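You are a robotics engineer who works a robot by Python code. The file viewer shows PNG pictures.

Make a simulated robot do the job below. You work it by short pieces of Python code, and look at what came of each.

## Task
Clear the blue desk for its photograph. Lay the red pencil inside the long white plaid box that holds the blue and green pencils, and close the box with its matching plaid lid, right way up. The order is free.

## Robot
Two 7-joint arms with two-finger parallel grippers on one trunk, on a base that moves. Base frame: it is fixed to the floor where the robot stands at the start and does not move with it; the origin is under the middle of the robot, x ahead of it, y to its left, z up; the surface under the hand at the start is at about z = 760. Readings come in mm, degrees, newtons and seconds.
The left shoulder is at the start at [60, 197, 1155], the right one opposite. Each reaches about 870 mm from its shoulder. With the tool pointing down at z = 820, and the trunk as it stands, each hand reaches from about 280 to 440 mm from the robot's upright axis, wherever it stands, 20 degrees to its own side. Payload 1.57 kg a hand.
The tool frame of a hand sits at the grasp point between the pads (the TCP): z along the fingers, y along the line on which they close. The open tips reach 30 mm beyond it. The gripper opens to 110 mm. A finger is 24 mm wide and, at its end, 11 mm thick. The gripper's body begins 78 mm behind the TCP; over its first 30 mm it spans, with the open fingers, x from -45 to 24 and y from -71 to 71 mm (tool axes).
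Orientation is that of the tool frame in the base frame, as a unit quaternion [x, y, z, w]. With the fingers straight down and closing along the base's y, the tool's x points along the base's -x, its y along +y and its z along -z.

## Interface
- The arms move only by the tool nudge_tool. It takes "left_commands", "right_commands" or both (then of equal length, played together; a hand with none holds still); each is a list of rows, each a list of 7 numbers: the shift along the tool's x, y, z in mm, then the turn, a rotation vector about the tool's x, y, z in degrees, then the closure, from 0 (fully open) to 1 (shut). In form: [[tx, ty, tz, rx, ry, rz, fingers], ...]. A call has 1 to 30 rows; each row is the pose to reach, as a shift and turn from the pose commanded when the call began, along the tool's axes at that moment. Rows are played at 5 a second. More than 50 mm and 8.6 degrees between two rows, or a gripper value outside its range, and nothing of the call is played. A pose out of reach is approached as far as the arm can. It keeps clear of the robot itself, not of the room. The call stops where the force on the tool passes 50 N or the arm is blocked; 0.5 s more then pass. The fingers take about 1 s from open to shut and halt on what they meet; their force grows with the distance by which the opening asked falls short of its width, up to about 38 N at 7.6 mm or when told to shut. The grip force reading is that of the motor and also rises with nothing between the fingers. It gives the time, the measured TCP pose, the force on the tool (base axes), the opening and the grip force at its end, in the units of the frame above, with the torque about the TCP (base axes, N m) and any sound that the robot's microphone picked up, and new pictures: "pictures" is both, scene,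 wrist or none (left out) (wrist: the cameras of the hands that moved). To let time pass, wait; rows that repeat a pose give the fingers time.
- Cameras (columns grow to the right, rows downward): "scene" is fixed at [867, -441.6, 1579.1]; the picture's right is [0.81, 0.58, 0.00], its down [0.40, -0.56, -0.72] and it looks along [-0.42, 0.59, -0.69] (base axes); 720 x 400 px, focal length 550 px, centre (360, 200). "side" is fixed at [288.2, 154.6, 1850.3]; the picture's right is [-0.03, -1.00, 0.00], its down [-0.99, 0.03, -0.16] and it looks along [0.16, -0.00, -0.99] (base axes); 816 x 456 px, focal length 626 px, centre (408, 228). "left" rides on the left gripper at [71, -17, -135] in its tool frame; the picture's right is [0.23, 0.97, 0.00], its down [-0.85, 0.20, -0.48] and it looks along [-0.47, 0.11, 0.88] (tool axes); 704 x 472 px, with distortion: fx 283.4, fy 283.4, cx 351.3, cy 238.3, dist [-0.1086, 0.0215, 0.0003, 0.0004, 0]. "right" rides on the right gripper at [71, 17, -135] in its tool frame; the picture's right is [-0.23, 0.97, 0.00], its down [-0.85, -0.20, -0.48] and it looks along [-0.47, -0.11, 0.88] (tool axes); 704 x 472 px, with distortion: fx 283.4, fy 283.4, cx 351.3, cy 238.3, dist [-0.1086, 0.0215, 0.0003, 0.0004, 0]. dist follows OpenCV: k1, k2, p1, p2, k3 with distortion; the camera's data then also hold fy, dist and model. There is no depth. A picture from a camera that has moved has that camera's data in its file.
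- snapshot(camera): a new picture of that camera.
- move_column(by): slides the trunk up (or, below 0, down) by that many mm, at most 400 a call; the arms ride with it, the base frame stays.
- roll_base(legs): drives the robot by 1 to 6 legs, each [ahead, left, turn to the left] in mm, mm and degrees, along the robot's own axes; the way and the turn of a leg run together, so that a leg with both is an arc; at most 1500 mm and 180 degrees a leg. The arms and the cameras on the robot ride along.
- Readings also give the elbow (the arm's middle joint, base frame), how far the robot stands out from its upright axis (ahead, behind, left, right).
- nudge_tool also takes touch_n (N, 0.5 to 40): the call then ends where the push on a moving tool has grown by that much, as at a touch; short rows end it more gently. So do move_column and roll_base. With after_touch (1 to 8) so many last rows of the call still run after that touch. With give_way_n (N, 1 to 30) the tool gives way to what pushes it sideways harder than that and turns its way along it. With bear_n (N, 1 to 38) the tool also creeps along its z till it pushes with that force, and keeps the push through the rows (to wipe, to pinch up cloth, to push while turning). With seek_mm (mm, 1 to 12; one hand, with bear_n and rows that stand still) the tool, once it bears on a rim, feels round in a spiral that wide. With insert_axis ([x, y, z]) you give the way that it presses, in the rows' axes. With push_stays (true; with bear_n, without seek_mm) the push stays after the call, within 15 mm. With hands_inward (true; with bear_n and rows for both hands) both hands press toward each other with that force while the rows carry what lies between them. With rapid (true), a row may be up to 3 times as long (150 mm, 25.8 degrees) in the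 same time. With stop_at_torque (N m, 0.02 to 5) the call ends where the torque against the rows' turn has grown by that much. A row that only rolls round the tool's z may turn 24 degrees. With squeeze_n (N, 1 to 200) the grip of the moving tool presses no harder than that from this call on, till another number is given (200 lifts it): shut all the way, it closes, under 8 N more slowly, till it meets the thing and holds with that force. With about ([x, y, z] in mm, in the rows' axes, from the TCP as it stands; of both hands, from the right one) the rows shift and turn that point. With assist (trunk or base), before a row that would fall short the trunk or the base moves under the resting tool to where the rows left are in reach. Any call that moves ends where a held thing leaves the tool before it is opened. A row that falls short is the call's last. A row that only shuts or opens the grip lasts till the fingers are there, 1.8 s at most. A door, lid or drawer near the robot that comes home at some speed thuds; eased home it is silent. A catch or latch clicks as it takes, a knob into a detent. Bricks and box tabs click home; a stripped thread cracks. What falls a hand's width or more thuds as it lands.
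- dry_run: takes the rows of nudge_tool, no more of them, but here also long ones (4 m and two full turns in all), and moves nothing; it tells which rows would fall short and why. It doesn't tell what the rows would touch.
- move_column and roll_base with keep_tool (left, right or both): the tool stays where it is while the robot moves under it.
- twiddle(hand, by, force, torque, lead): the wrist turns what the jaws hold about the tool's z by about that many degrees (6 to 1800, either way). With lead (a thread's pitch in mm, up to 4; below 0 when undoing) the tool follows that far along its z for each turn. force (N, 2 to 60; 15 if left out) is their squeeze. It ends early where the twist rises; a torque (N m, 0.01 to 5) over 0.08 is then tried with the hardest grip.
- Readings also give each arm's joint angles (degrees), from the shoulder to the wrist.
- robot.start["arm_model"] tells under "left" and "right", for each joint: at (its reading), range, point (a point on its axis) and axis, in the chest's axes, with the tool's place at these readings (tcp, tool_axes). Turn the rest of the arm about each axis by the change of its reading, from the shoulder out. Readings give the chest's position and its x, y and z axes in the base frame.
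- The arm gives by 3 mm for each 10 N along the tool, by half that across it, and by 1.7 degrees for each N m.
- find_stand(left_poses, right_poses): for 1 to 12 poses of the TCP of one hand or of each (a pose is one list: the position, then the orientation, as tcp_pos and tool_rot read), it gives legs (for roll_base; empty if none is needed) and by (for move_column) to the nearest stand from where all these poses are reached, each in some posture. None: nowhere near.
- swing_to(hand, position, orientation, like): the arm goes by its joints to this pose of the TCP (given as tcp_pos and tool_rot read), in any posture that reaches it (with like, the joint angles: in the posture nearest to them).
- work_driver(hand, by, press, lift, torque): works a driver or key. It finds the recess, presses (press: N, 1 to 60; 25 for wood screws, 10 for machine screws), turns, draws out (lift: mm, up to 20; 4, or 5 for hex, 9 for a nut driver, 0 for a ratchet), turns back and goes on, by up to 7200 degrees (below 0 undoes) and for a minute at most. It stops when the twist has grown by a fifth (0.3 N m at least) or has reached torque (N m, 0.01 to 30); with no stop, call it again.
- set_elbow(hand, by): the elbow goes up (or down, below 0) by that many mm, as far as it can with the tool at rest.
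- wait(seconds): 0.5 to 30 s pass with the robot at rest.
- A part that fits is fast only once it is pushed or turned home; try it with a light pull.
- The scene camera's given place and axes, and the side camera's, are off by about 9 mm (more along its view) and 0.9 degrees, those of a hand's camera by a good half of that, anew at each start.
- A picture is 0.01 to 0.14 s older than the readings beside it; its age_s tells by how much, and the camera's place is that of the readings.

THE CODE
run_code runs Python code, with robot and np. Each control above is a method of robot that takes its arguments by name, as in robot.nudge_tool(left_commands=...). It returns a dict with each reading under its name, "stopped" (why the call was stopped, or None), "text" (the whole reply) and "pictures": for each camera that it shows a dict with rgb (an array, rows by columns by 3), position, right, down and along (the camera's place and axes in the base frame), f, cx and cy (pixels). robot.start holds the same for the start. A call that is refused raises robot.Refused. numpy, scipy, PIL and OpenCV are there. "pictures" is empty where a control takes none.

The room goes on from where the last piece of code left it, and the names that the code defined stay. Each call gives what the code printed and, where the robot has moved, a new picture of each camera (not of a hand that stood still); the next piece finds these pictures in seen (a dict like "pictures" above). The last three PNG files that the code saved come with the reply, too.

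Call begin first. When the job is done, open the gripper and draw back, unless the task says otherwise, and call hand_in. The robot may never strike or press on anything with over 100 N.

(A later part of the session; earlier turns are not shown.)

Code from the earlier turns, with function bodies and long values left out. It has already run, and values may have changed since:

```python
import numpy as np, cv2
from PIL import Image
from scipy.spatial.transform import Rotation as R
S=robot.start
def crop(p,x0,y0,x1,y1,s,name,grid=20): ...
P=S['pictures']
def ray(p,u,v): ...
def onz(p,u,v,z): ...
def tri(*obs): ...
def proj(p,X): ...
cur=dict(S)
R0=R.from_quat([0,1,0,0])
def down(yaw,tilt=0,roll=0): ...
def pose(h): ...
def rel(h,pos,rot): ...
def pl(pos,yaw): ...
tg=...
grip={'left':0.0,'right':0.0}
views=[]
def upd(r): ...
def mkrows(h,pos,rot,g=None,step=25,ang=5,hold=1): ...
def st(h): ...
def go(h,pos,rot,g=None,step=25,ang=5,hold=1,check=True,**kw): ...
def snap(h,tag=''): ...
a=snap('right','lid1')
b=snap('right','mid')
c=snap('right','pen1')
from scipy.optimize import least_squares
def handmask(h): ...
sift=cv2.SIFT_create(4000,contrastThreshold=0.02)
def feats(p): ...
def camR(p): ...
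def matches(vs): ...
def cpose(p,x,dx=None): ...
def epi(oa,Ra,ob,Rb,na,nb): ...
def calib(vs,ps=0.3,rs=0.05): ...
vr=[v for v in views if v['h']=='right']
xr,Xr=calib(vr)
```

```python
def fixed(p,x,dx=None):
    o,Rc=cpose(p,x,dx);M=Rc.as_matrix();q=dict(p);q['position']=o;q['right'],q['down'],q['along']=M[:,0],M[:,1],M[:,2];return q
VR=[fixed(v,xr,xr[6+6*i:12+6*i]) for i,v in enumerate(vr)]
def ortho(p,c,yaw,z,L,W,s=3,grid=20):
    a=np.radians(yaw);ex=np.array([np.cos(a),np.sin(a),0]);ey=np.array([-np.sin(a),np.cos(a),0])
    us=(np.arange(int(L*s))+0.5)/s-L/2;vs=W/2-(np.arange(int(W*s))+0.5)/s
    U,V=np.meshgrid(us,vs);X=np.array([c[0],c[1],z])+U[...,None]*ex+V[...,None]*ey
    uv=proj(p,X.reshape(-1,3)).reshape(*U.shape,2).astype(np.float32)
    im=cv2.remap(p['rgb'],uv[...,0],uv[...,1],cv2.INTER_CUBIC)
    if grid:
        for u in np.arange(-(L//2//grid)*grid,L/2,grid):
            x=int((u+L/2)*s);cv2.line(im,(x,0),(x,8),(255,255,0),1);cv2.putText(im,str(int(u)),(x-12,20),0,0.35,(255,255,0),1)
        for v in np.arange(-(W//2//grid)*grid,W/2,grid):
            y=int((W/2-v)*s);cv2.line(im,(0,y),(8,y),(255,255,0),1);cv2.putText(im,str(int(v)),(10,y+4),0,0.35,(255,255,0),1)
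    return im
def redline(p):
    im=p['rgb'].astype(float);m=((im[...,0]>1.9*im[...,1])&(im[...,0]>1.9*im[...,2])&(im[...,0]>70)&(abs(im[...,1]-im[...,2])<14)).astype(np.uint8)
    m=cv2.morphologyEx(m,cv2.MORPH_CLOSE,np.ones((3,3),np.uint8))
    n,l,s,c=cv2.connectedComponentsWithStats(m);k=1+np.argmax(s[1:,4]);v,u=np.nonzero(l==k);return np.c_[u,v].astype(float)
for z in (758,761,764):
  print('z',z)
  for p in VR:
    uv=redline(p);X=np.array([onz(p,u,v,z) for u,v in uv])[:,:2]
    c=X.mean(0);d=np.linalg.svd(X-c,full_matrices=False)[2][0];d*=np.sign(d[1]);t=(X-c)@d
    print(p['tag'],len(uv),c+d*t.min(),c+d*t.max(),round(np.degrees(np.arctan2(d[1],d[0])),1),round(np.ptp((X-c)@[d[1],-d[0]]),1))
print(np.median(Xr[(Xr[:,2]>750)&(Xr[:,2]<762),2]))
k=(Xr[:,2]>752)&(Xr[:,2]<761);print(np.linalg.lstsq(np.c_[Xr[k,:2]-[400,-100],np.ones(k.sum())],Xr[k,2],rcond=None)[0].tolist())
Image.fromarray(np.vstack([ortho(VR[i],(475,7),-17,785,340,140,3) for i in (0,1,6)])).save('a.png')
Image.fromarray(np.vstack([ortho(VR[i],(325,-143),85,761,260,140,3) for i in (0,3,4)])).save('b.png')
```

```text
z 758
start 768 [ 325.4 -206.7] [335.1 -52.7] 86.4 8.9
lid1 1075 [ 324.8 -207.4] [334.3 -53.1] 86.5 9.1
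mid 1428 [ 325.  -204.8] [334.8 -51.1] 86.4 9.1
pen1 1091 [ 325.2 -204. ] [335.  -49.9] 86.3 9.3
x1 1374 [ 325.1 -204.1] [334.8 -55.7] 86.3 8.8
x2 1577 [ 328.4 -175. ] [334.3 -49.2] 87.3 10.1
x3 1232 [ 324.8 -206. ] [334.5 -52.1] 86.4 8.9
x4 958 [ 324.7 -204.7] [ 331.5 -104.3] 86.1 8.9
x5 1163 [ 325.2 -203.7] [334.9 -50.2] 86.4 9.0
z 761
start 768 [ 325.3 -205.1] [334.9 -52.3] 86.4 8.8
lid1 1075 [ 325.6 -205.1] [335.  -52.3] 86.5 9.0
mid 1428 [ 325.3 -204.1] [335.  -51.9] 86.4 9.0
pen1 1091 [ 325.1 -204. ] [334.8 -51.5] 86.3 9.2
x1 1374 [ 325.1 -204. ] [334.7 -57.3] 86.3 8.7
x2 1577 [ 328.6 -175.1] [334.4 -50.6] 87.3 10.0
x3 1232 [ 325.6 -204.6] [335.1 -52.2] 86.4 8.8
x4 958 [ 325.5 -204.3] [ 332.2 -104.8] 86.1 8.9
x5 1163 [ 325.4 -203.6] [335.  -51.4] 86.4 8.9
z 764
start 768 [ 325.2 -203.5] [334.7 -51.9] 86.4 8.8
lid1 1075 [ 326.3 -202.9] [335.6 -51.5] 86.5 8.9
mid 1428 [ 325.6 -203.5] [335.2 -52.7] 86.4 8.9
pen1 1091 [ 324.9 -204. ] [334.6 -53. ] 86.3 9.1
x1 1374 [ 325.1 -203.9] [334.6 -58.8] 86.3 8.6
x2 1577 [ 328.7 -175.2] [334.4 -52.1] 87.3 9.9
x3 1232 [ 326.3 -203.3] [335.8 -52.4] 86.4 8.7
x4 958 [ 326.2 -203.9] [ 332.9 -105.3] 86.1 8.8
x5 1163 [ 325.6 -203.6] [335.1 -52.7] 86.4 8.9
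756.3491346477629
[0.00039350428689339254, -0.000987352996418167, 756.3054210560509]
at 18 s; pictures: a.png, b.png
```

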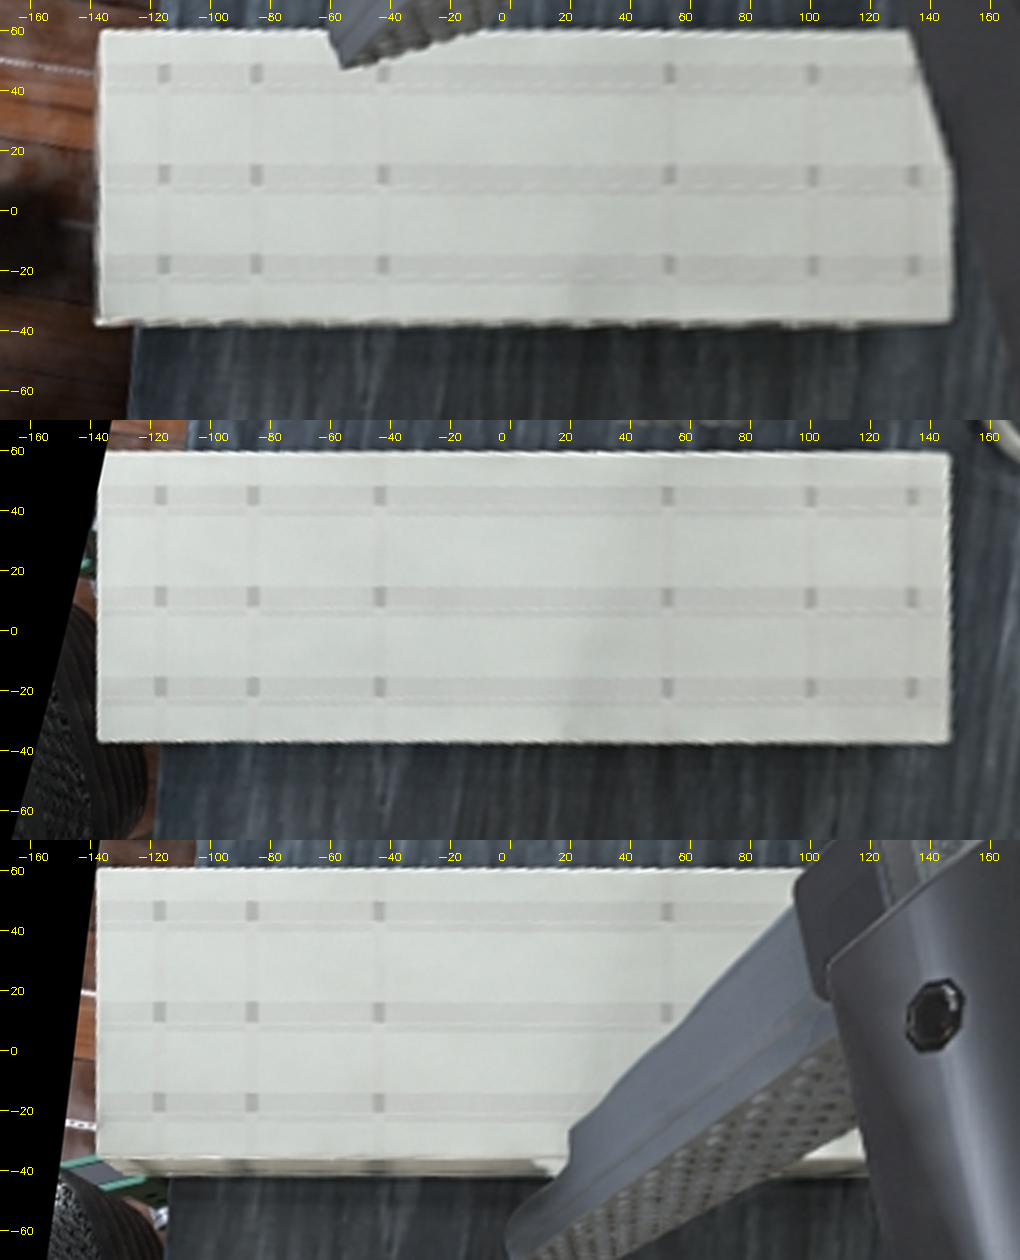

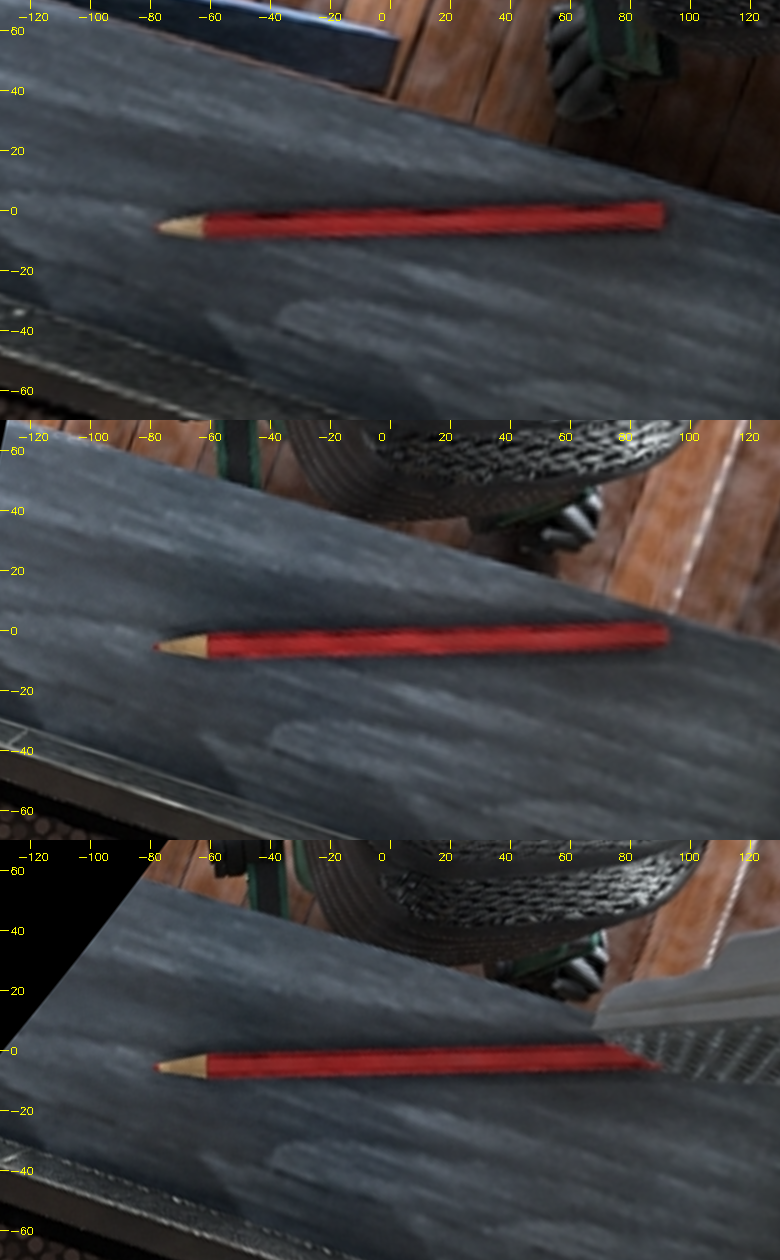

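```python
go('right',(330,-430,1060),down(-20))
go('left',(480,370,1000),down(0)); a=snap('left','b0')
go('left',(580,380,960),down(-22)); snap('left','b1')
go('left',(600,430,940),down(25)); b=snap('left','b2')
go('left',(590,430,940),down(68)); c=snap('left','b3')
for n,p in zip('abc',(a,b,c)): Image.fromarray(p['rgb']).save(n+'.png')
for y in (86.4,-93.6):
    print(robot.find_stand(left_poses=[pl((330,-132,788),y),pl((330,-132,880),y)])['text'])
    t,w=rel('left',(330,-132,880),down(y));t2,w2=rel('left',(330,-132,788),down(y))
    print(robot.dry_run(left_commands=[[*t,*w,0.7],[*t2,*w2,0.7]])['text'])
```

```text
right p [ 329.6 -429.1 1061. ] ypr [-20.04, -0.13, -0.09] F [-0.4 -0.2 -0.6] T [0.0, 0.02, 0.01] w 110.1 gf 0.1 J [25.0, 9.0, -18.0, 117.0, 3.0, 54.0, -24.0] stop None
left p [ 478.3  372.2 1001.1] ypr [0.11, 0.11, 0.0] F [-0.1  0.5  0.1] T [-0.01, -0.03, 0.0] w 110.1 gf 0.0 J [23.0, 30.0, -0.0, 98.0, 0.0, 52.0, -23.0] stop None
left p [580.2 379.5 960.9] ypr [-22.01, -0.25, -0.07] F [ 0.5 -0.2 -0.7] T [-0.01, -0.01, -0.02] w 110.1 gf 0.0 J [22.0, 50.0, 5.0, 70.0, -4.0, 60.0, -39.0] stop None
left p [600.9 429.1 939.4] ypr [24.71, 0.22, 0.05] F [-0.1  0.8 -1.3] T [-0.01, -0.02, -0.01] w 110.1 gf 0.1 J [21.0, 61.0, -5.0, 52.0, 5.0, 67.0, -1.0] stop None
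left p [590.8 430.7 941.6] ypr [68.24, -0.28, -0.19] F [-0.2 -0.2  0.2] T [-0.02, 0.02, 0.0] w 110.1 gf 0.0 J [18.0, 59.0, -13.0, 58.0, 12.0, 64.0, 38.0] stop None
legs: [[0.0, -75.0, 0.0]]
by: 0.0
left hand would fall short: row 2 (row 2: the arm would meet the robot's body; short by 48.0 mm and 0.0 degrees; the last pose is in reach with the trunk moved by 50.0 mm; with assist the robot looks for a place from which the rows are in reach)
legs: []
by: -100.0
every row is in reach
at 29 s; pictures: scene, right, left, side, a.png, b.png, c.png
```

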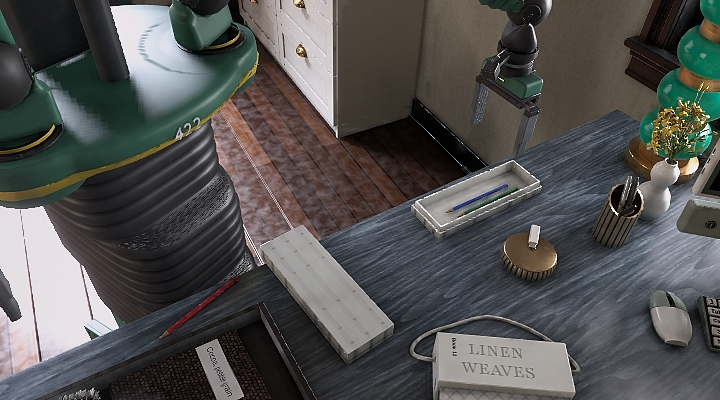

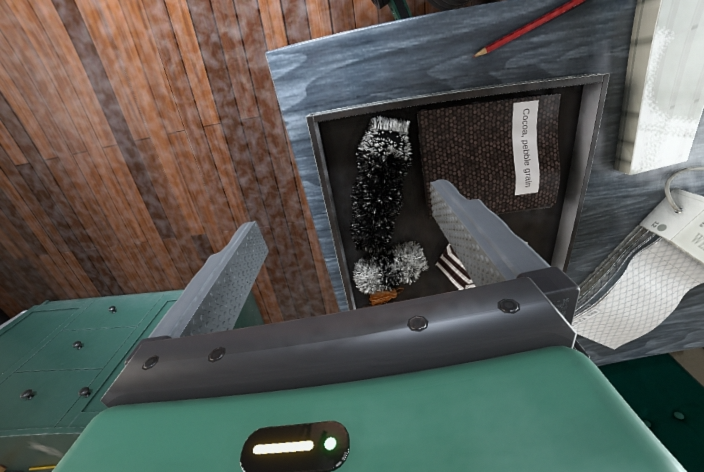

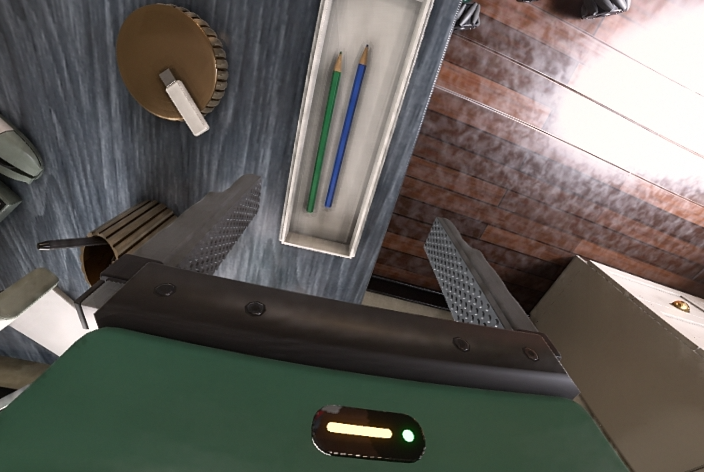

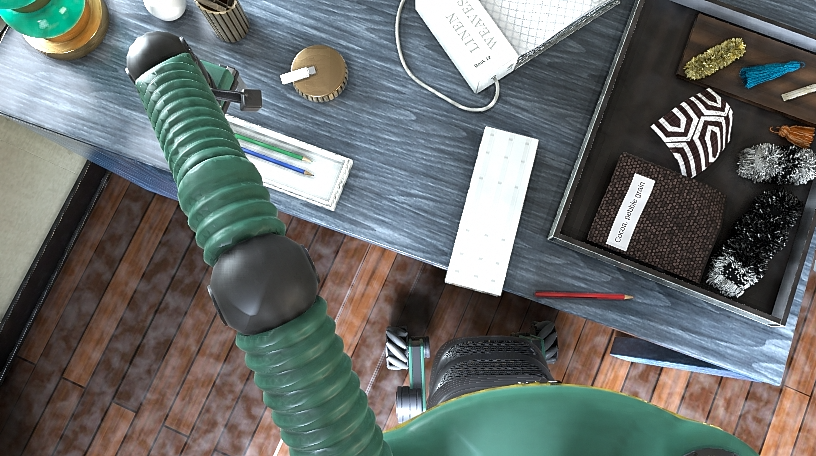

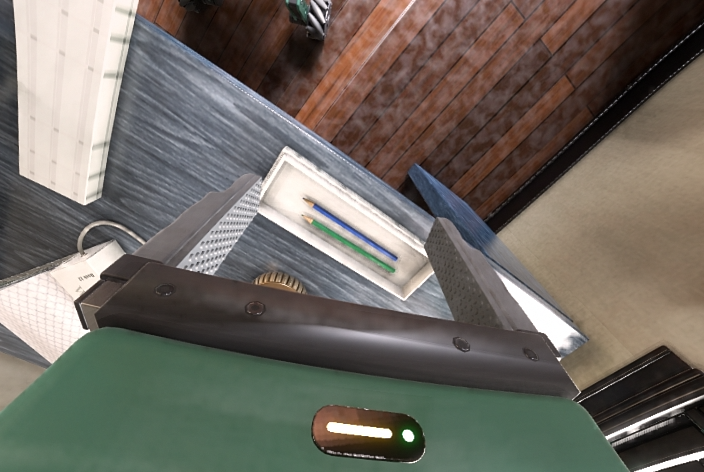

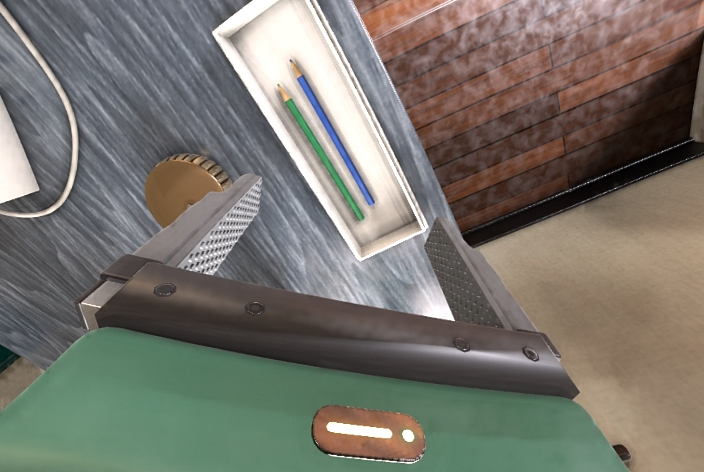

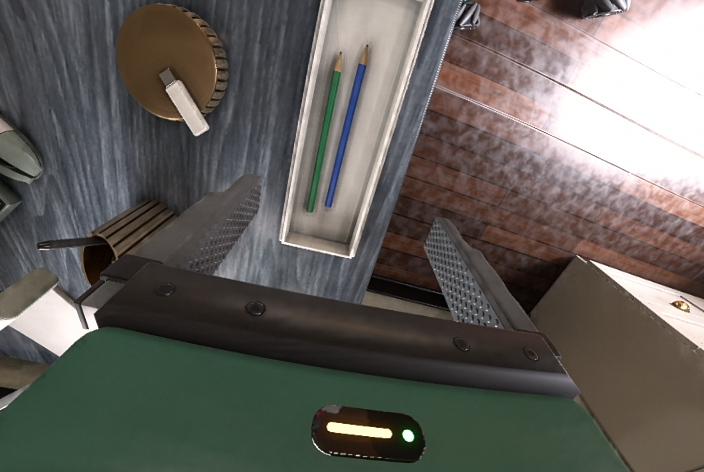

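```python
go('left',(550,350,900),down(68)); snap('left','b4')
go('left',(560,330,900),down(30,12,0)); snap('left','b5')
go('left',(590,370,890),down(-22,0,0)); snap('left','b6')
go('left',(580,340,910),down(-65,0,10)); snap('left','b7')
go('left',(570,380,930),down(-112,0,0)); a=snap('left','b8')
go('left',(540,290,900),down(-112,-10,-8)); snap('left','b9')
go('left',(500,150,930),down(-70,0,0)); snap('left','l0')
go('left',(490,20,950),down(-17,0,0)); b=snap('left','l1')
vl=[v for v in views if v['h']=='left']
xl,Xl=calib(vl)
print(np.histogram(Xl[:,2],np.arange(740,830,3)))
k=(Xl[:,2]>751)&(Xl[:,2]<761);print(np.linalg.lstsq(np.c_[Xl[k,:2]-[560,300],np.ones(k.sum())],Xl[k,2],rcond=None)[0].tolist())
VL=[fixed(v,xl,xl[6+6*i:12+6*i]) for i,v in enumerate(vl)]
TL={v['tag']:v for v in VL}
Image.fromarray(np.vstack([ortho(TL[i],(570,390),68,786,340,140,3) for i in ('b1','b2','b8')])).save('a.png')
Image.fromarray(np.vstack([ortho(TL[i],(570,390),68,786,340,140,3) for i in ('b4','b6','b9')])).save('b.png')
Image.fromarray(np.vstack([ortho(TL[i],(475,7),-17,784,340,140,3) for i in ('start','l0','l1')])).save('c.png')
```

```text
left p [547.6 351.2 900.2] ypr [67.98, -0.06, 0.1] F [ 0.1 -0.1  0.2] T [-0.01, 0.01, 0.02] w 110.1 gf 0.0 J [9.0, 50.0, -12.0, 84.0, 13.0, 48.0, 42.0] stop None
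left p [561.2 328.9 899.8] ypr [29.81, 12.28, -0.18] F [ 0.9 -0.5 -0.1] T [0.01, 0.01, 0.01] w 110.1 gf 0.1 J [15.0, 60.0, -2.0, 63.0, 6.0, 69.0, 11.0] stop None
left p [589.7 370.  888.1] ypr [-21.9, -0.05, 0.36] F [-0.1 -0.1 -0.2] T [0.02, -0.02, 0.03] w 110.1 gf 0.1 J [22.0, 58.0, 6.0, 68.0, -7.0, 54.0, -36.0] stop None
left p [580.5 339.5 911.9] ypr [-65.23, -0.13, -10.0] F [0.  0.1 0.3] T [0.02, -0.03, 0.0] w 110.1 gf 0.0 J [24.0, 62.0, 16.0, 58.0, -13.0, 72.0, -75.0] stop None
left p [569.6 381.4 930.8] ypr [-111.92, -0.13, -0.22] F [-0.1 -0.3 -0.3] T [-0.02, -0.01, 0.0] w 110.1 gf 0.0 J [34.0, 54.0, 25.0, 73.0, -24.0, 58.0, -118.0] stop None
left p [538.7 288.9 898. ] ypr [-113.4, -9.6, 8.14] F [ 0.2 -0.4 -0.1] T [0.02, -0.01, -0.04] w 110.1 gf 0.1 J [39.0, 51.0, 32.0, 92.0, -18.0, 43.0, -118.0] stop None
left p [501.1 150.8 931.3] ypr [-70.05, -0.16, -0.03] F [-0.4  0.4 -0.3] T [0.0, -0.01, 0.01] w 110.1 gf 0.0 J [5.0, 37.0, 14.0, 103.0, -13.0, 42.0, -54.0] stop None
left p [489.8  19.  950.2] ypr [-16.8, 0.02, 0.11] F [ 0.9 -0.1  0.4] T [-0.01, -0.03, -0.03] w 110.1 gf 0.0 J [-20.0, 37.0, 3.0, 97.0, -2.0, 46.0, 7.0] stop None
8 9838 [2.45, 1.46, -0.87, -0.2, 0.11, -0.44] 0.468
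3 9858 [2.49, 1.56, -1.09, -0.2, 0.12, -0.47] 0.244
1.2 9773 [2.51, 1.44, -0.88, -0.2, 0.12, -0.48] 0.177
1.0 9740 [2.52, 1.44, -0.9, -0.21, 0.12, -0.48] 0.165
sd [0.18, 0.68, 1.15, 0.03, 0.04, 0.06]
[[0.01, -0.02, 0.24, 0.0, -0.05, -0.0], [0.17, -0.31, -0.49, 0.06, 0.03, -0.03], [-0.18, 0.15, -0.04, 0.03, -0.03, -0.12], [-0.06, 0.44, 0.57, -0.03, 0.03, 0.03], [0.13, 0.1, 0.13, 0.02, -0.01, 0.02], [-1.31, -0.29, 0.0, -0.01, -0.01, -0.04], [0.38, -0.04, 0.28, -0.04, -0.03, 0.05], [0.31, -0.25, 0.01, -0.01, 0.05, 0.05], [-0.13, -0.13, 0.26, -0.04, -0.03, 0.04], [0.36, 1.0, 0.25, -0.01, -0.03, 0.13], [-0.66, -0.18, -0.69, -0.06, 0.01, -0.04], [0.41, -0.16, -0.76, 0.01, 0.03, -0.04], [-0.36, 0.3, -0.29, 0.02, 0.07, -0.02]]
(array([   3,    8,   13,   25,   61,  232, 2283, 6160,  449,  171,  115,
         50,   33,   18,   16,   10,   12,    8,   18,    7,    6,    0,
          1,    1,    1,    1,    2,    2,    0]), array([740, 743, 746, 749, 752, 755, 758, 761, 764, 767, 770, 773, 776,
       779, 782, 785, 788, 791, 794, 797, 800, 803, 806, 809, 812, 815,
       818, 821, 824, 827]))
[-0.0011761717183811807, -0.0013578798380464718, 759.7194916187491]
at 46 s; pictures: scene, left, side, a.png, b.png, c.png
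```

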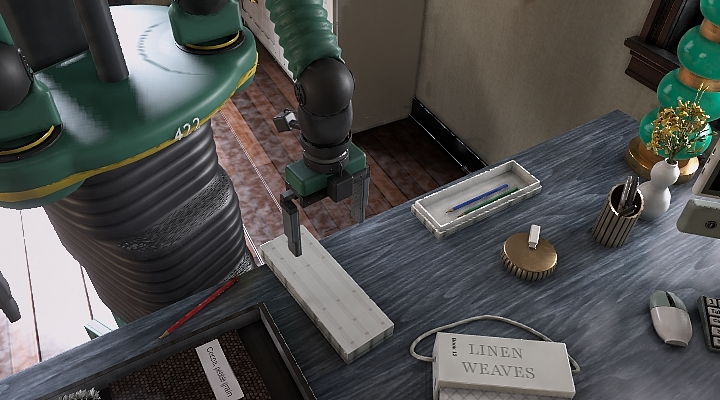

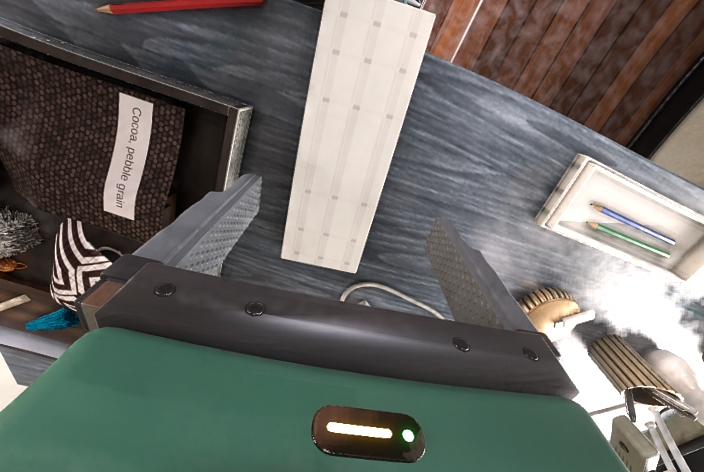

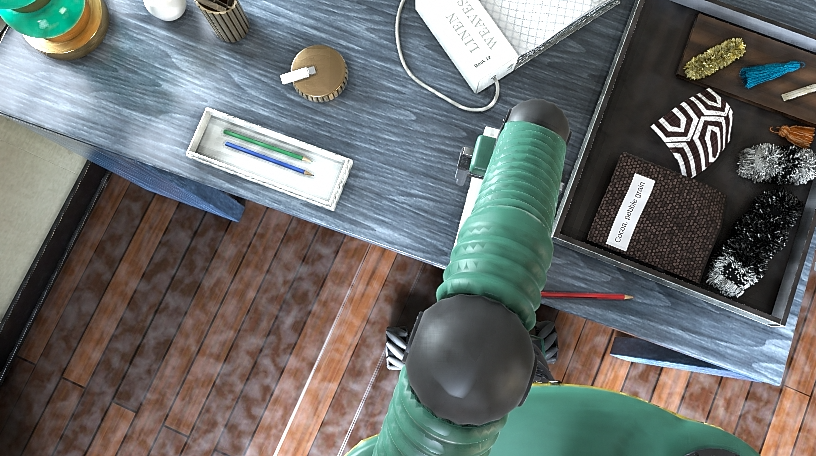

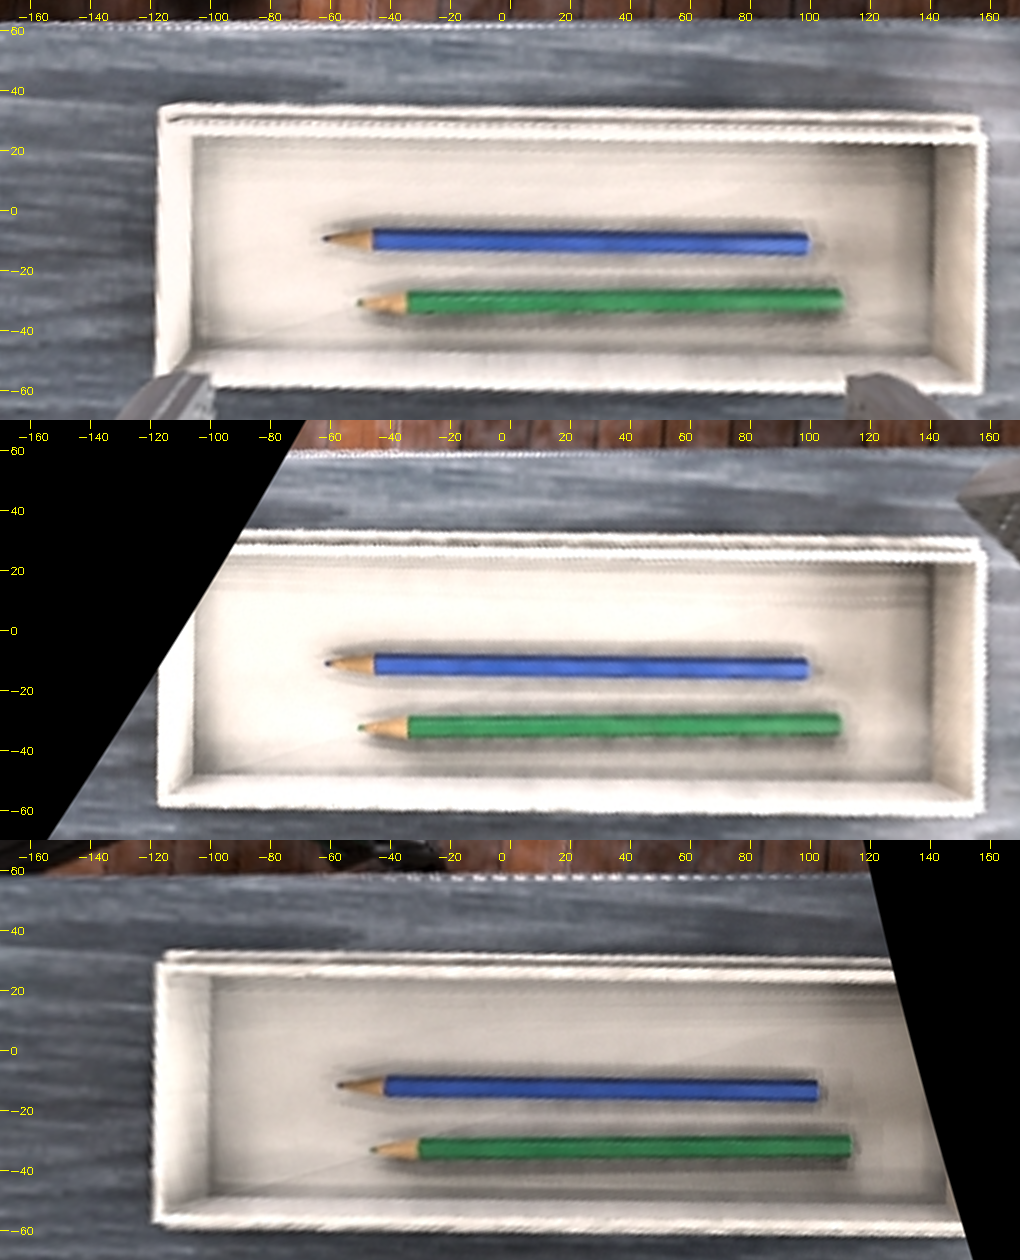

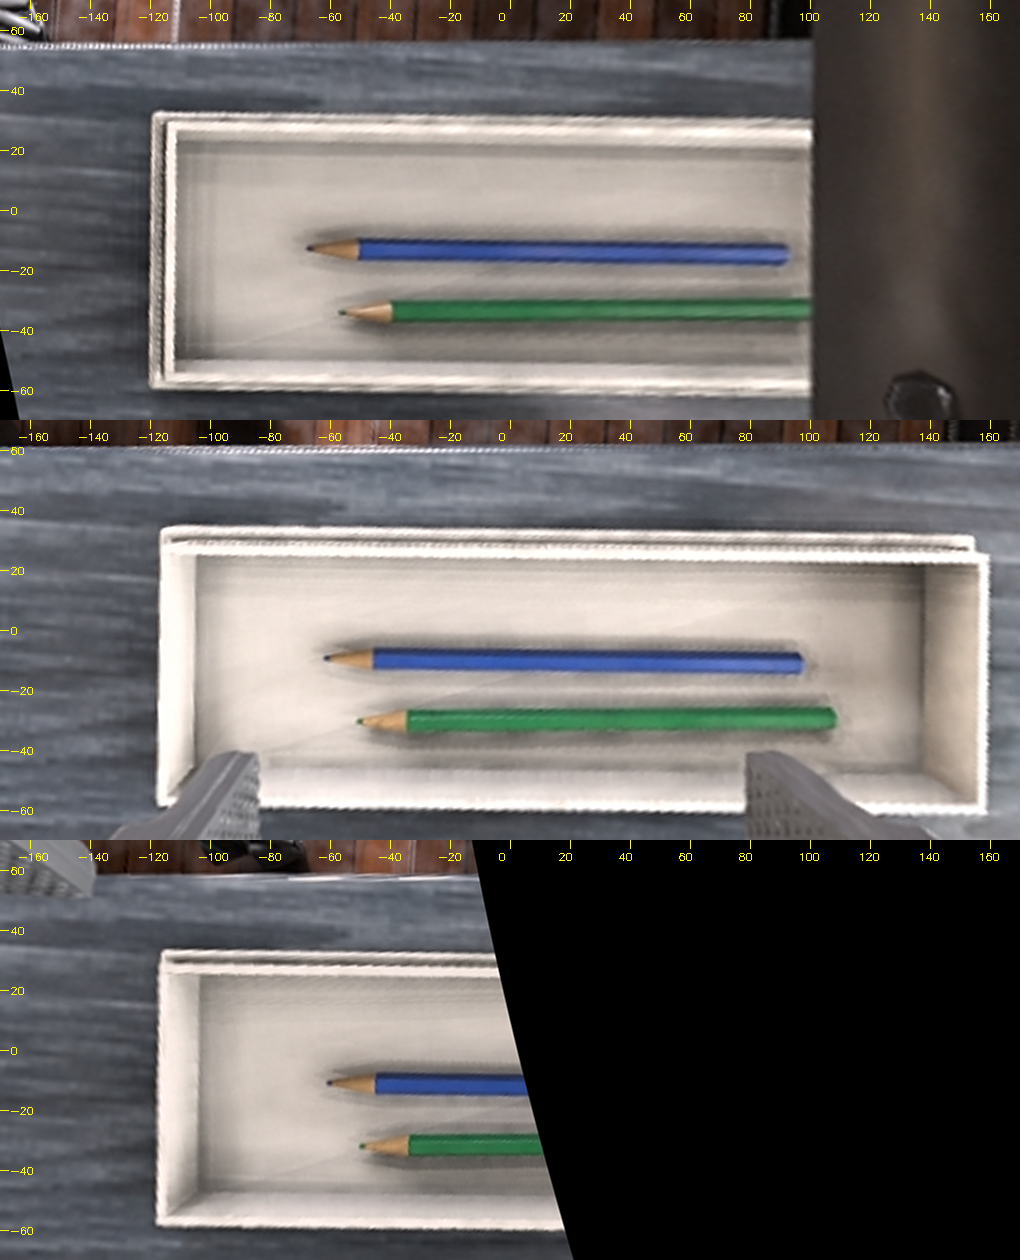

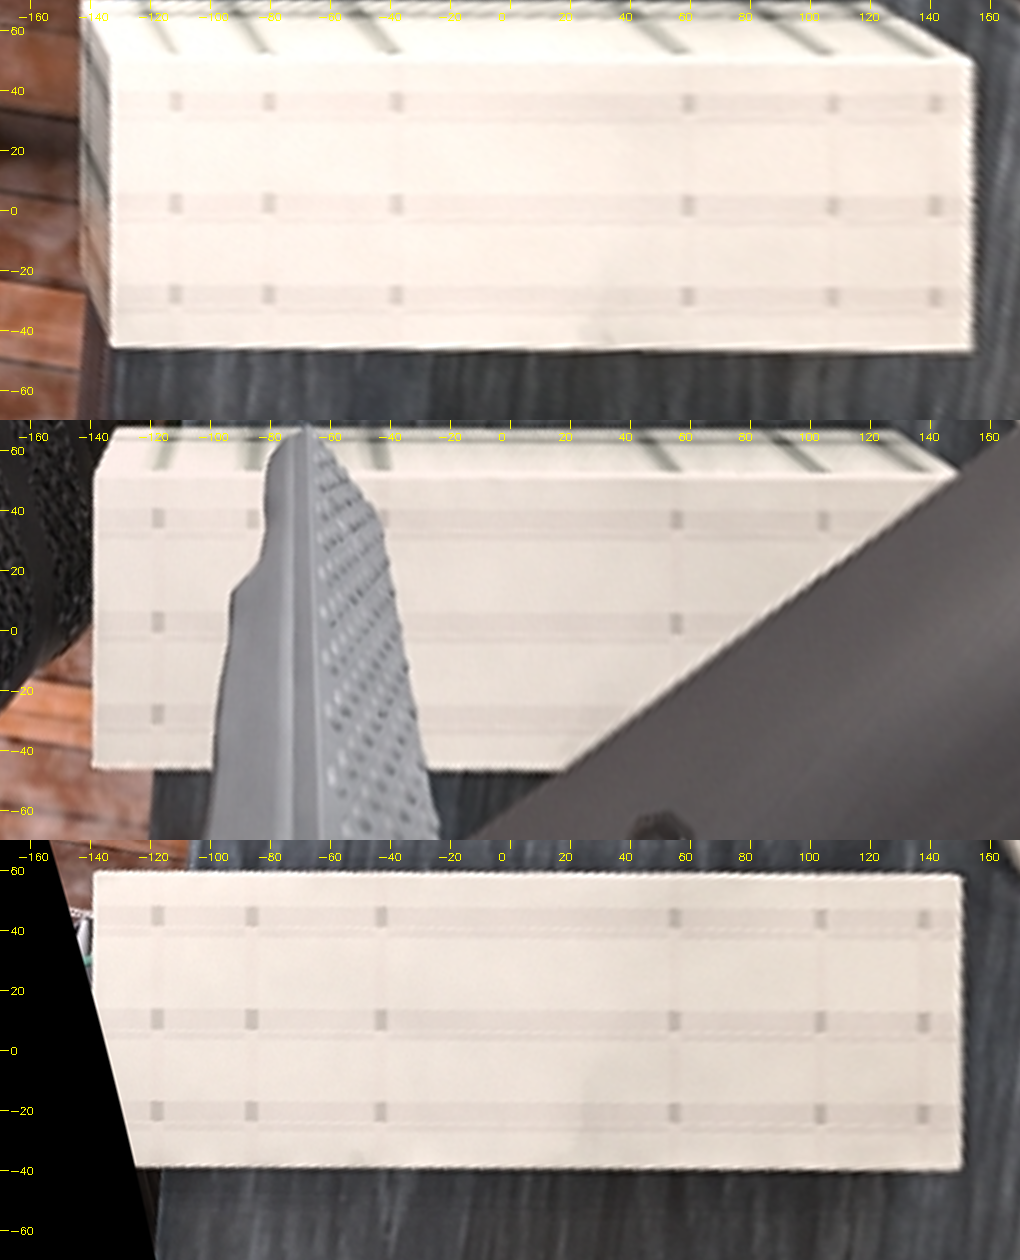

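```python
go('left',(345,-70,920),down(-93.6),g=1-34/110); a=snap('left','p0')
go('left',(334,-70,850),down(-93.6)); b=snap('left','p1')
for p in (a,b):
  q=fixed(p,xl)
  for z in (765.5,):
    uv=redline(q);X=np.array([onz(q,u,v,z) for u,v in uv])[:,:2]
    c=X.mean(0);d=np.linalg.svd(X-c,full_matrices=False)[2][0];d*=np.sign(d[1]);t=(X-c)@d
    print(p['tag'],len(uv),c+d*t.min(),c+d*t.max(),round(np.degrees(np.arctan2(d[1],d[0])),1),round(np.ptp((X-c)@[d[1],-d[0]]),1))
Image.fromarray(np.vstack([ortho(TL[i],(570,390),68,z,340,140,3) for i,z in (('b4',768),('b6',768),('b4',789))])).save('a.png')
Image.fromarray(a['rgb']).save('b.png')
```

```text
left p [344.2 -68.3 920.3] ypr [-93.32, -0.08, -0.08] F [ 0.2  0.7 -0.8] T [-0.01, -0.03, -0.04] w 33.7 gf 0.0 J [-25.0, 32.0, 21.0, 116.0, -20.0, 35.0, -34.0] stop None
left p [334.6 -71.4 850.2] ypr [-93.89, 0.08, -0.08] F [ 0.1 -0.7  0.2] T [0.0, 0.0, 0.0] w 33.7 gf 0.0 J [-26.0, 43.0, 22.0, 116.0, -34.0, 26.0, -21.0] stop None
p0 1014 [ 323.2 -205.5] [333.8 -53.1] 86.0 9.8
p1 1335 [ 325.  -189.9] [333.9 -53. ] 86.3 9.3
at 52 s; pictures: scene, left, side, a.png, b.png
```

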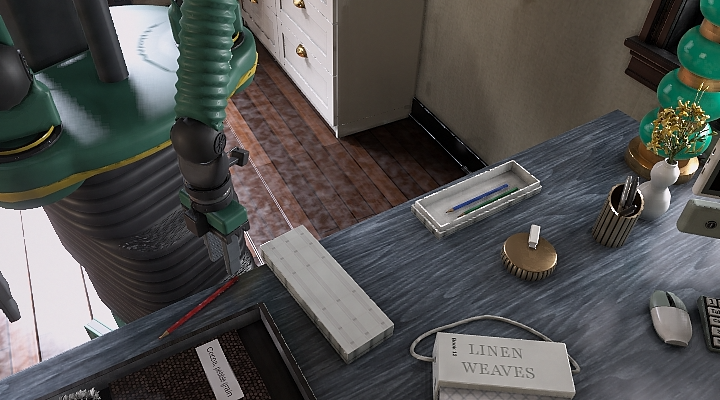

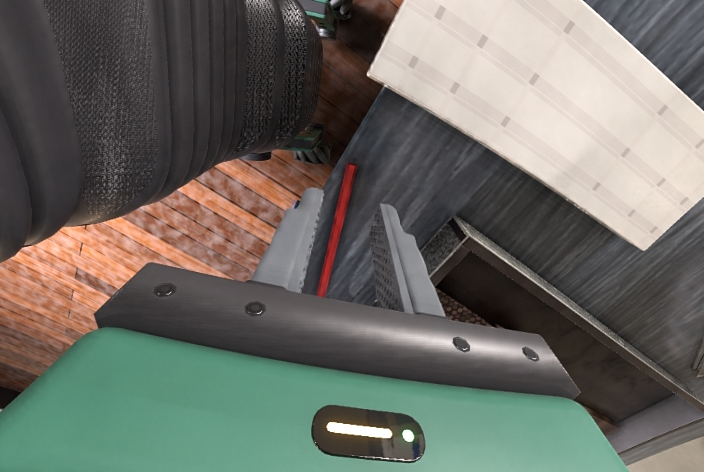

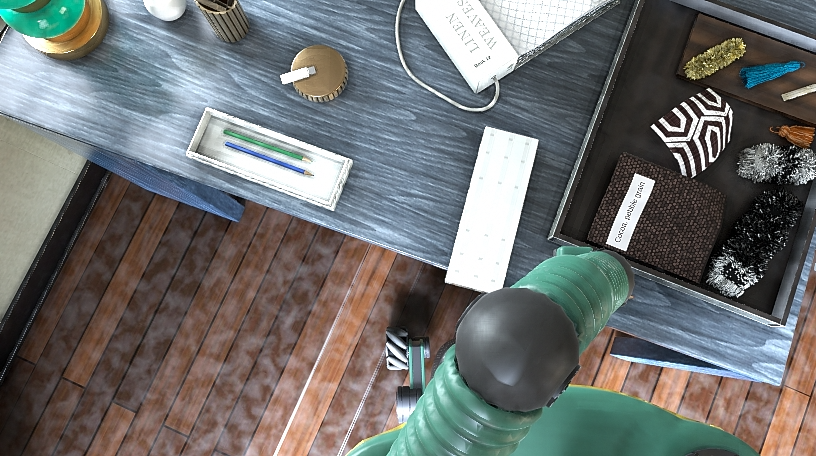

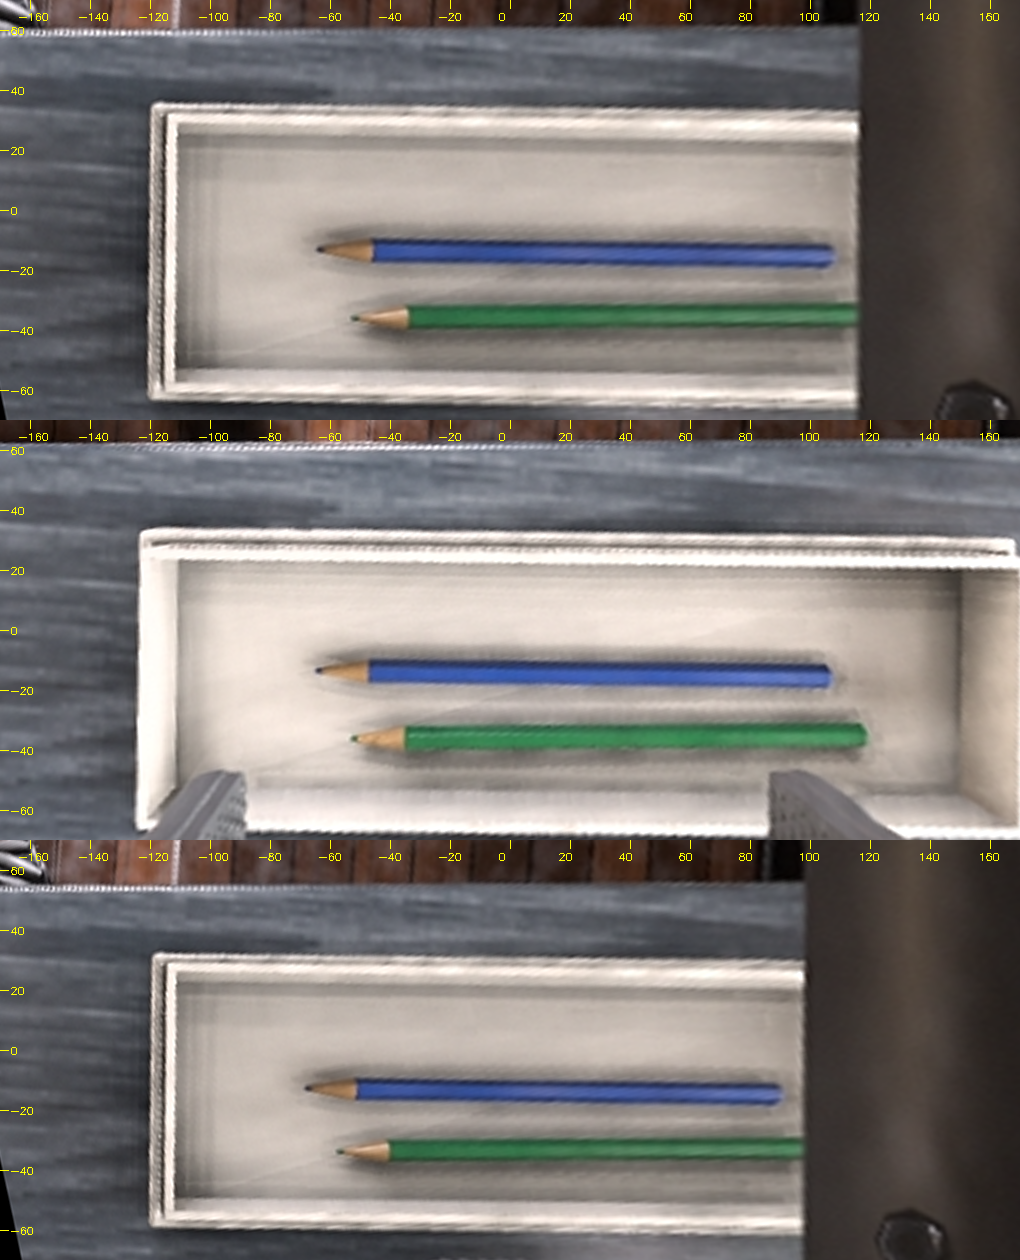

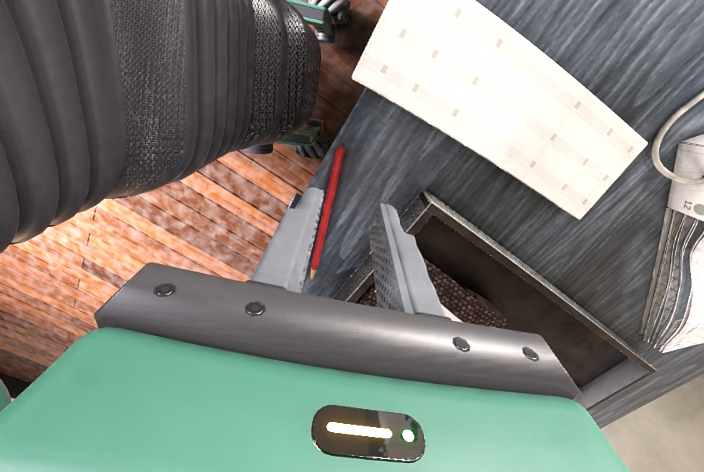

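```python
go('left',(333,-72,806),down(-93.7),step=12)
r=go('left',(333,-72,782),down(-93.7),step=1.2,touch_n=3,check=False)
zt=pose('left')[0][2]
```

```text
left p [334.8 -71.4 804.9] ypr [-93.89, 0.08, -0.08] F [0.2 0.6 0.1] T [0.0, -0.01, 0.01] w 33.7 gf 0.0 J [-27.0, 51.0, 20.0, 114.0, -45.0, 23.0, -12.0] stop None
left p [333.5 -71.3 790.3] ypr [-93.81, -0.4, 0.09] F [-0.7 -0.4  1.1] T [0.02, 0.01, 0.0] w 33.7 gf 0.1 J [-27.0, 54.0, 20.0, 114.0, -50.0, 21.0, -7.0] stop stopped in row 15 (left hand): the force on the tool changed by as much as was asked; the commanded pose now lies on the row's line, as far along as the tool got
clock: 56.8
left_tcp_pos: [333.5, -71.3, 790.3]
left_tool_rot: [0.73, 0.683, -0.002, 0.003]
left_wrist_force: [-0.7, -0.4, 1.1]
left_ft_torque: [0.02, 0.01, 0.0]
left_width: 33.7
left_finger_force: 0.1
left_joint angles: [-26.7, 53.5, 20.5, 113.6, -49.8, 21.4, -7.0]
left_elbow: [294.4, 65.7, 1313.4]
right_tcp_pos: [330.1, -431.9, 1061.8]
right_tool_rot: [0.174, 0.985, -0.001, 0.0]
right_wrist_force: [0.4, -0.2, 0.0]
right_ft_torque: [0.02, 0.02, -0.04]
right_width: 110.1
right_finger_force: 0.0
right_joint angles: [24.7, 8.8, -17.5, 117.2, 3.3, 54.3, -23.9]
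right_elbow: [131.4, -240.3, 1459.1]
left joints allow a turn about the tool's z of: [180.0, 0.0]
trunk travel left (down, up): [-651.0, 339.0]
robot x, y, heading: [0.1, -1.7, 0.0]
stands out: [392.0, 321.0, 308.0, 501.0]
chest position: [1.8, -2.1, 1154.4]
chest axes: [[1.0, 0.0, -0.0016], [0.0, 1.0, 0.0017], [0.0016, -0.0017, 1.0]]
stopped in row 15 (left hand): the force on the tool changed by as much as was asked; the commanded pose now lies on the row's line, as far along as the tool got
at 57 s; pictures: scene, left, side
```

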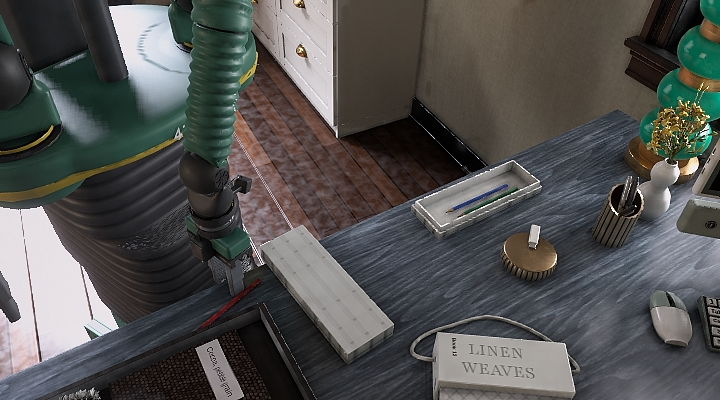

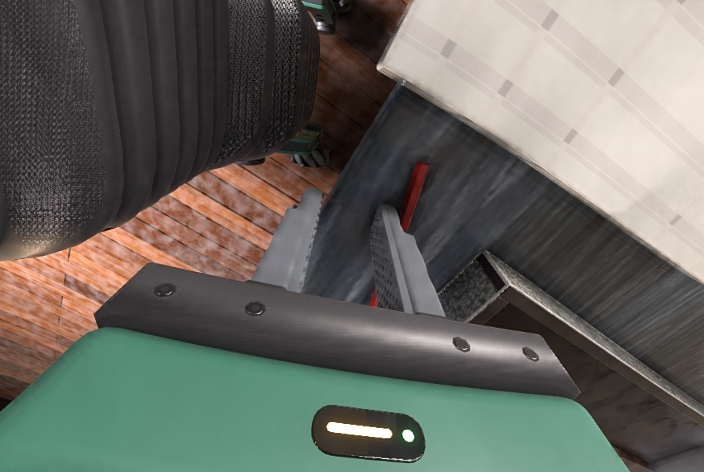

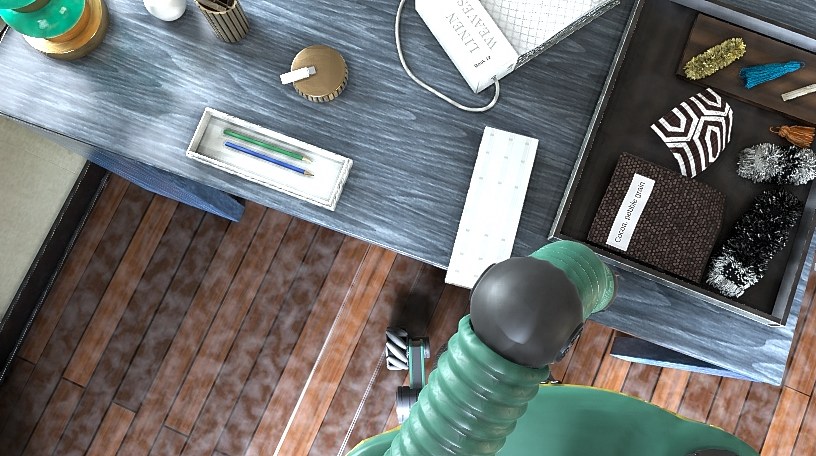

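```python
a=snap('left','p2')
p,_=pose('left')
go('left',(p[0],p[1],850),down(-93.7),step=8); b=snap('left','p3')
go('left',(360,-60,900),down(-93.7),step=15); c=snap('left','p4')
def penfit(p,z=765.5):
    q=fixed(p,xl)
    uv=redline(q);X=np.array([onz(q,u,v,z) for u,v in uv])[:,:2]
    c=X.mean(0);d=np.linalg.svd(X-c,full_matrices=False)[2][0];d*=np.sign(d[1]);t=(X-c)@d
    print(p['tag'],len(uv),c+d*t.min(),c+d*t.max(),round(np.degrees(np.arctan2(d[1],d[0])),1),round(np.ptp((X-c)@[d[1],-d[0]]),1))
    return c+d*t.max(),d
for p in (a,b,c): penfit(p)
Image.fromarray(np.vstack([ortho(fixed(p,xl),(345,-120),90,765,300,140,3) for p in (views[-5],b,c)])).save('a.png')
```

```text
left p [332.  -73.  850.9] ypr [-93.4, 0.16, -0.17] F [ 0.2  0.3 -0.7] T [-0.02, 0.0, 0.02] w 33.7 gf 0.1 J [-21.0, 45.0, 28.0, 116.0, -43.0, 29.0, -12.0] stop None
left p [360.1 -60.9 900.2] ypr [-93.97, 0.1, 0.4] F [ 0.3 -0.6 -1.1] T [0.01, -0.03, -0.01] w 33.7 gf 0.0 J [-12.0, 40.0, 34.0, 115.0, -38.0, 36.0, -22.0] stop None
p2 514 [371.4 -76. ] [370.7 -32.8] 91.0 7.3
p3 650 [367.5 -81.6] [369.8 -31.4] 87.4 8.8
p4 1118 [ 362.9 -183.9] [370.2 -30.5] 87.3 9.2
at 60 s; pictures: scene, left, side, a.png
```

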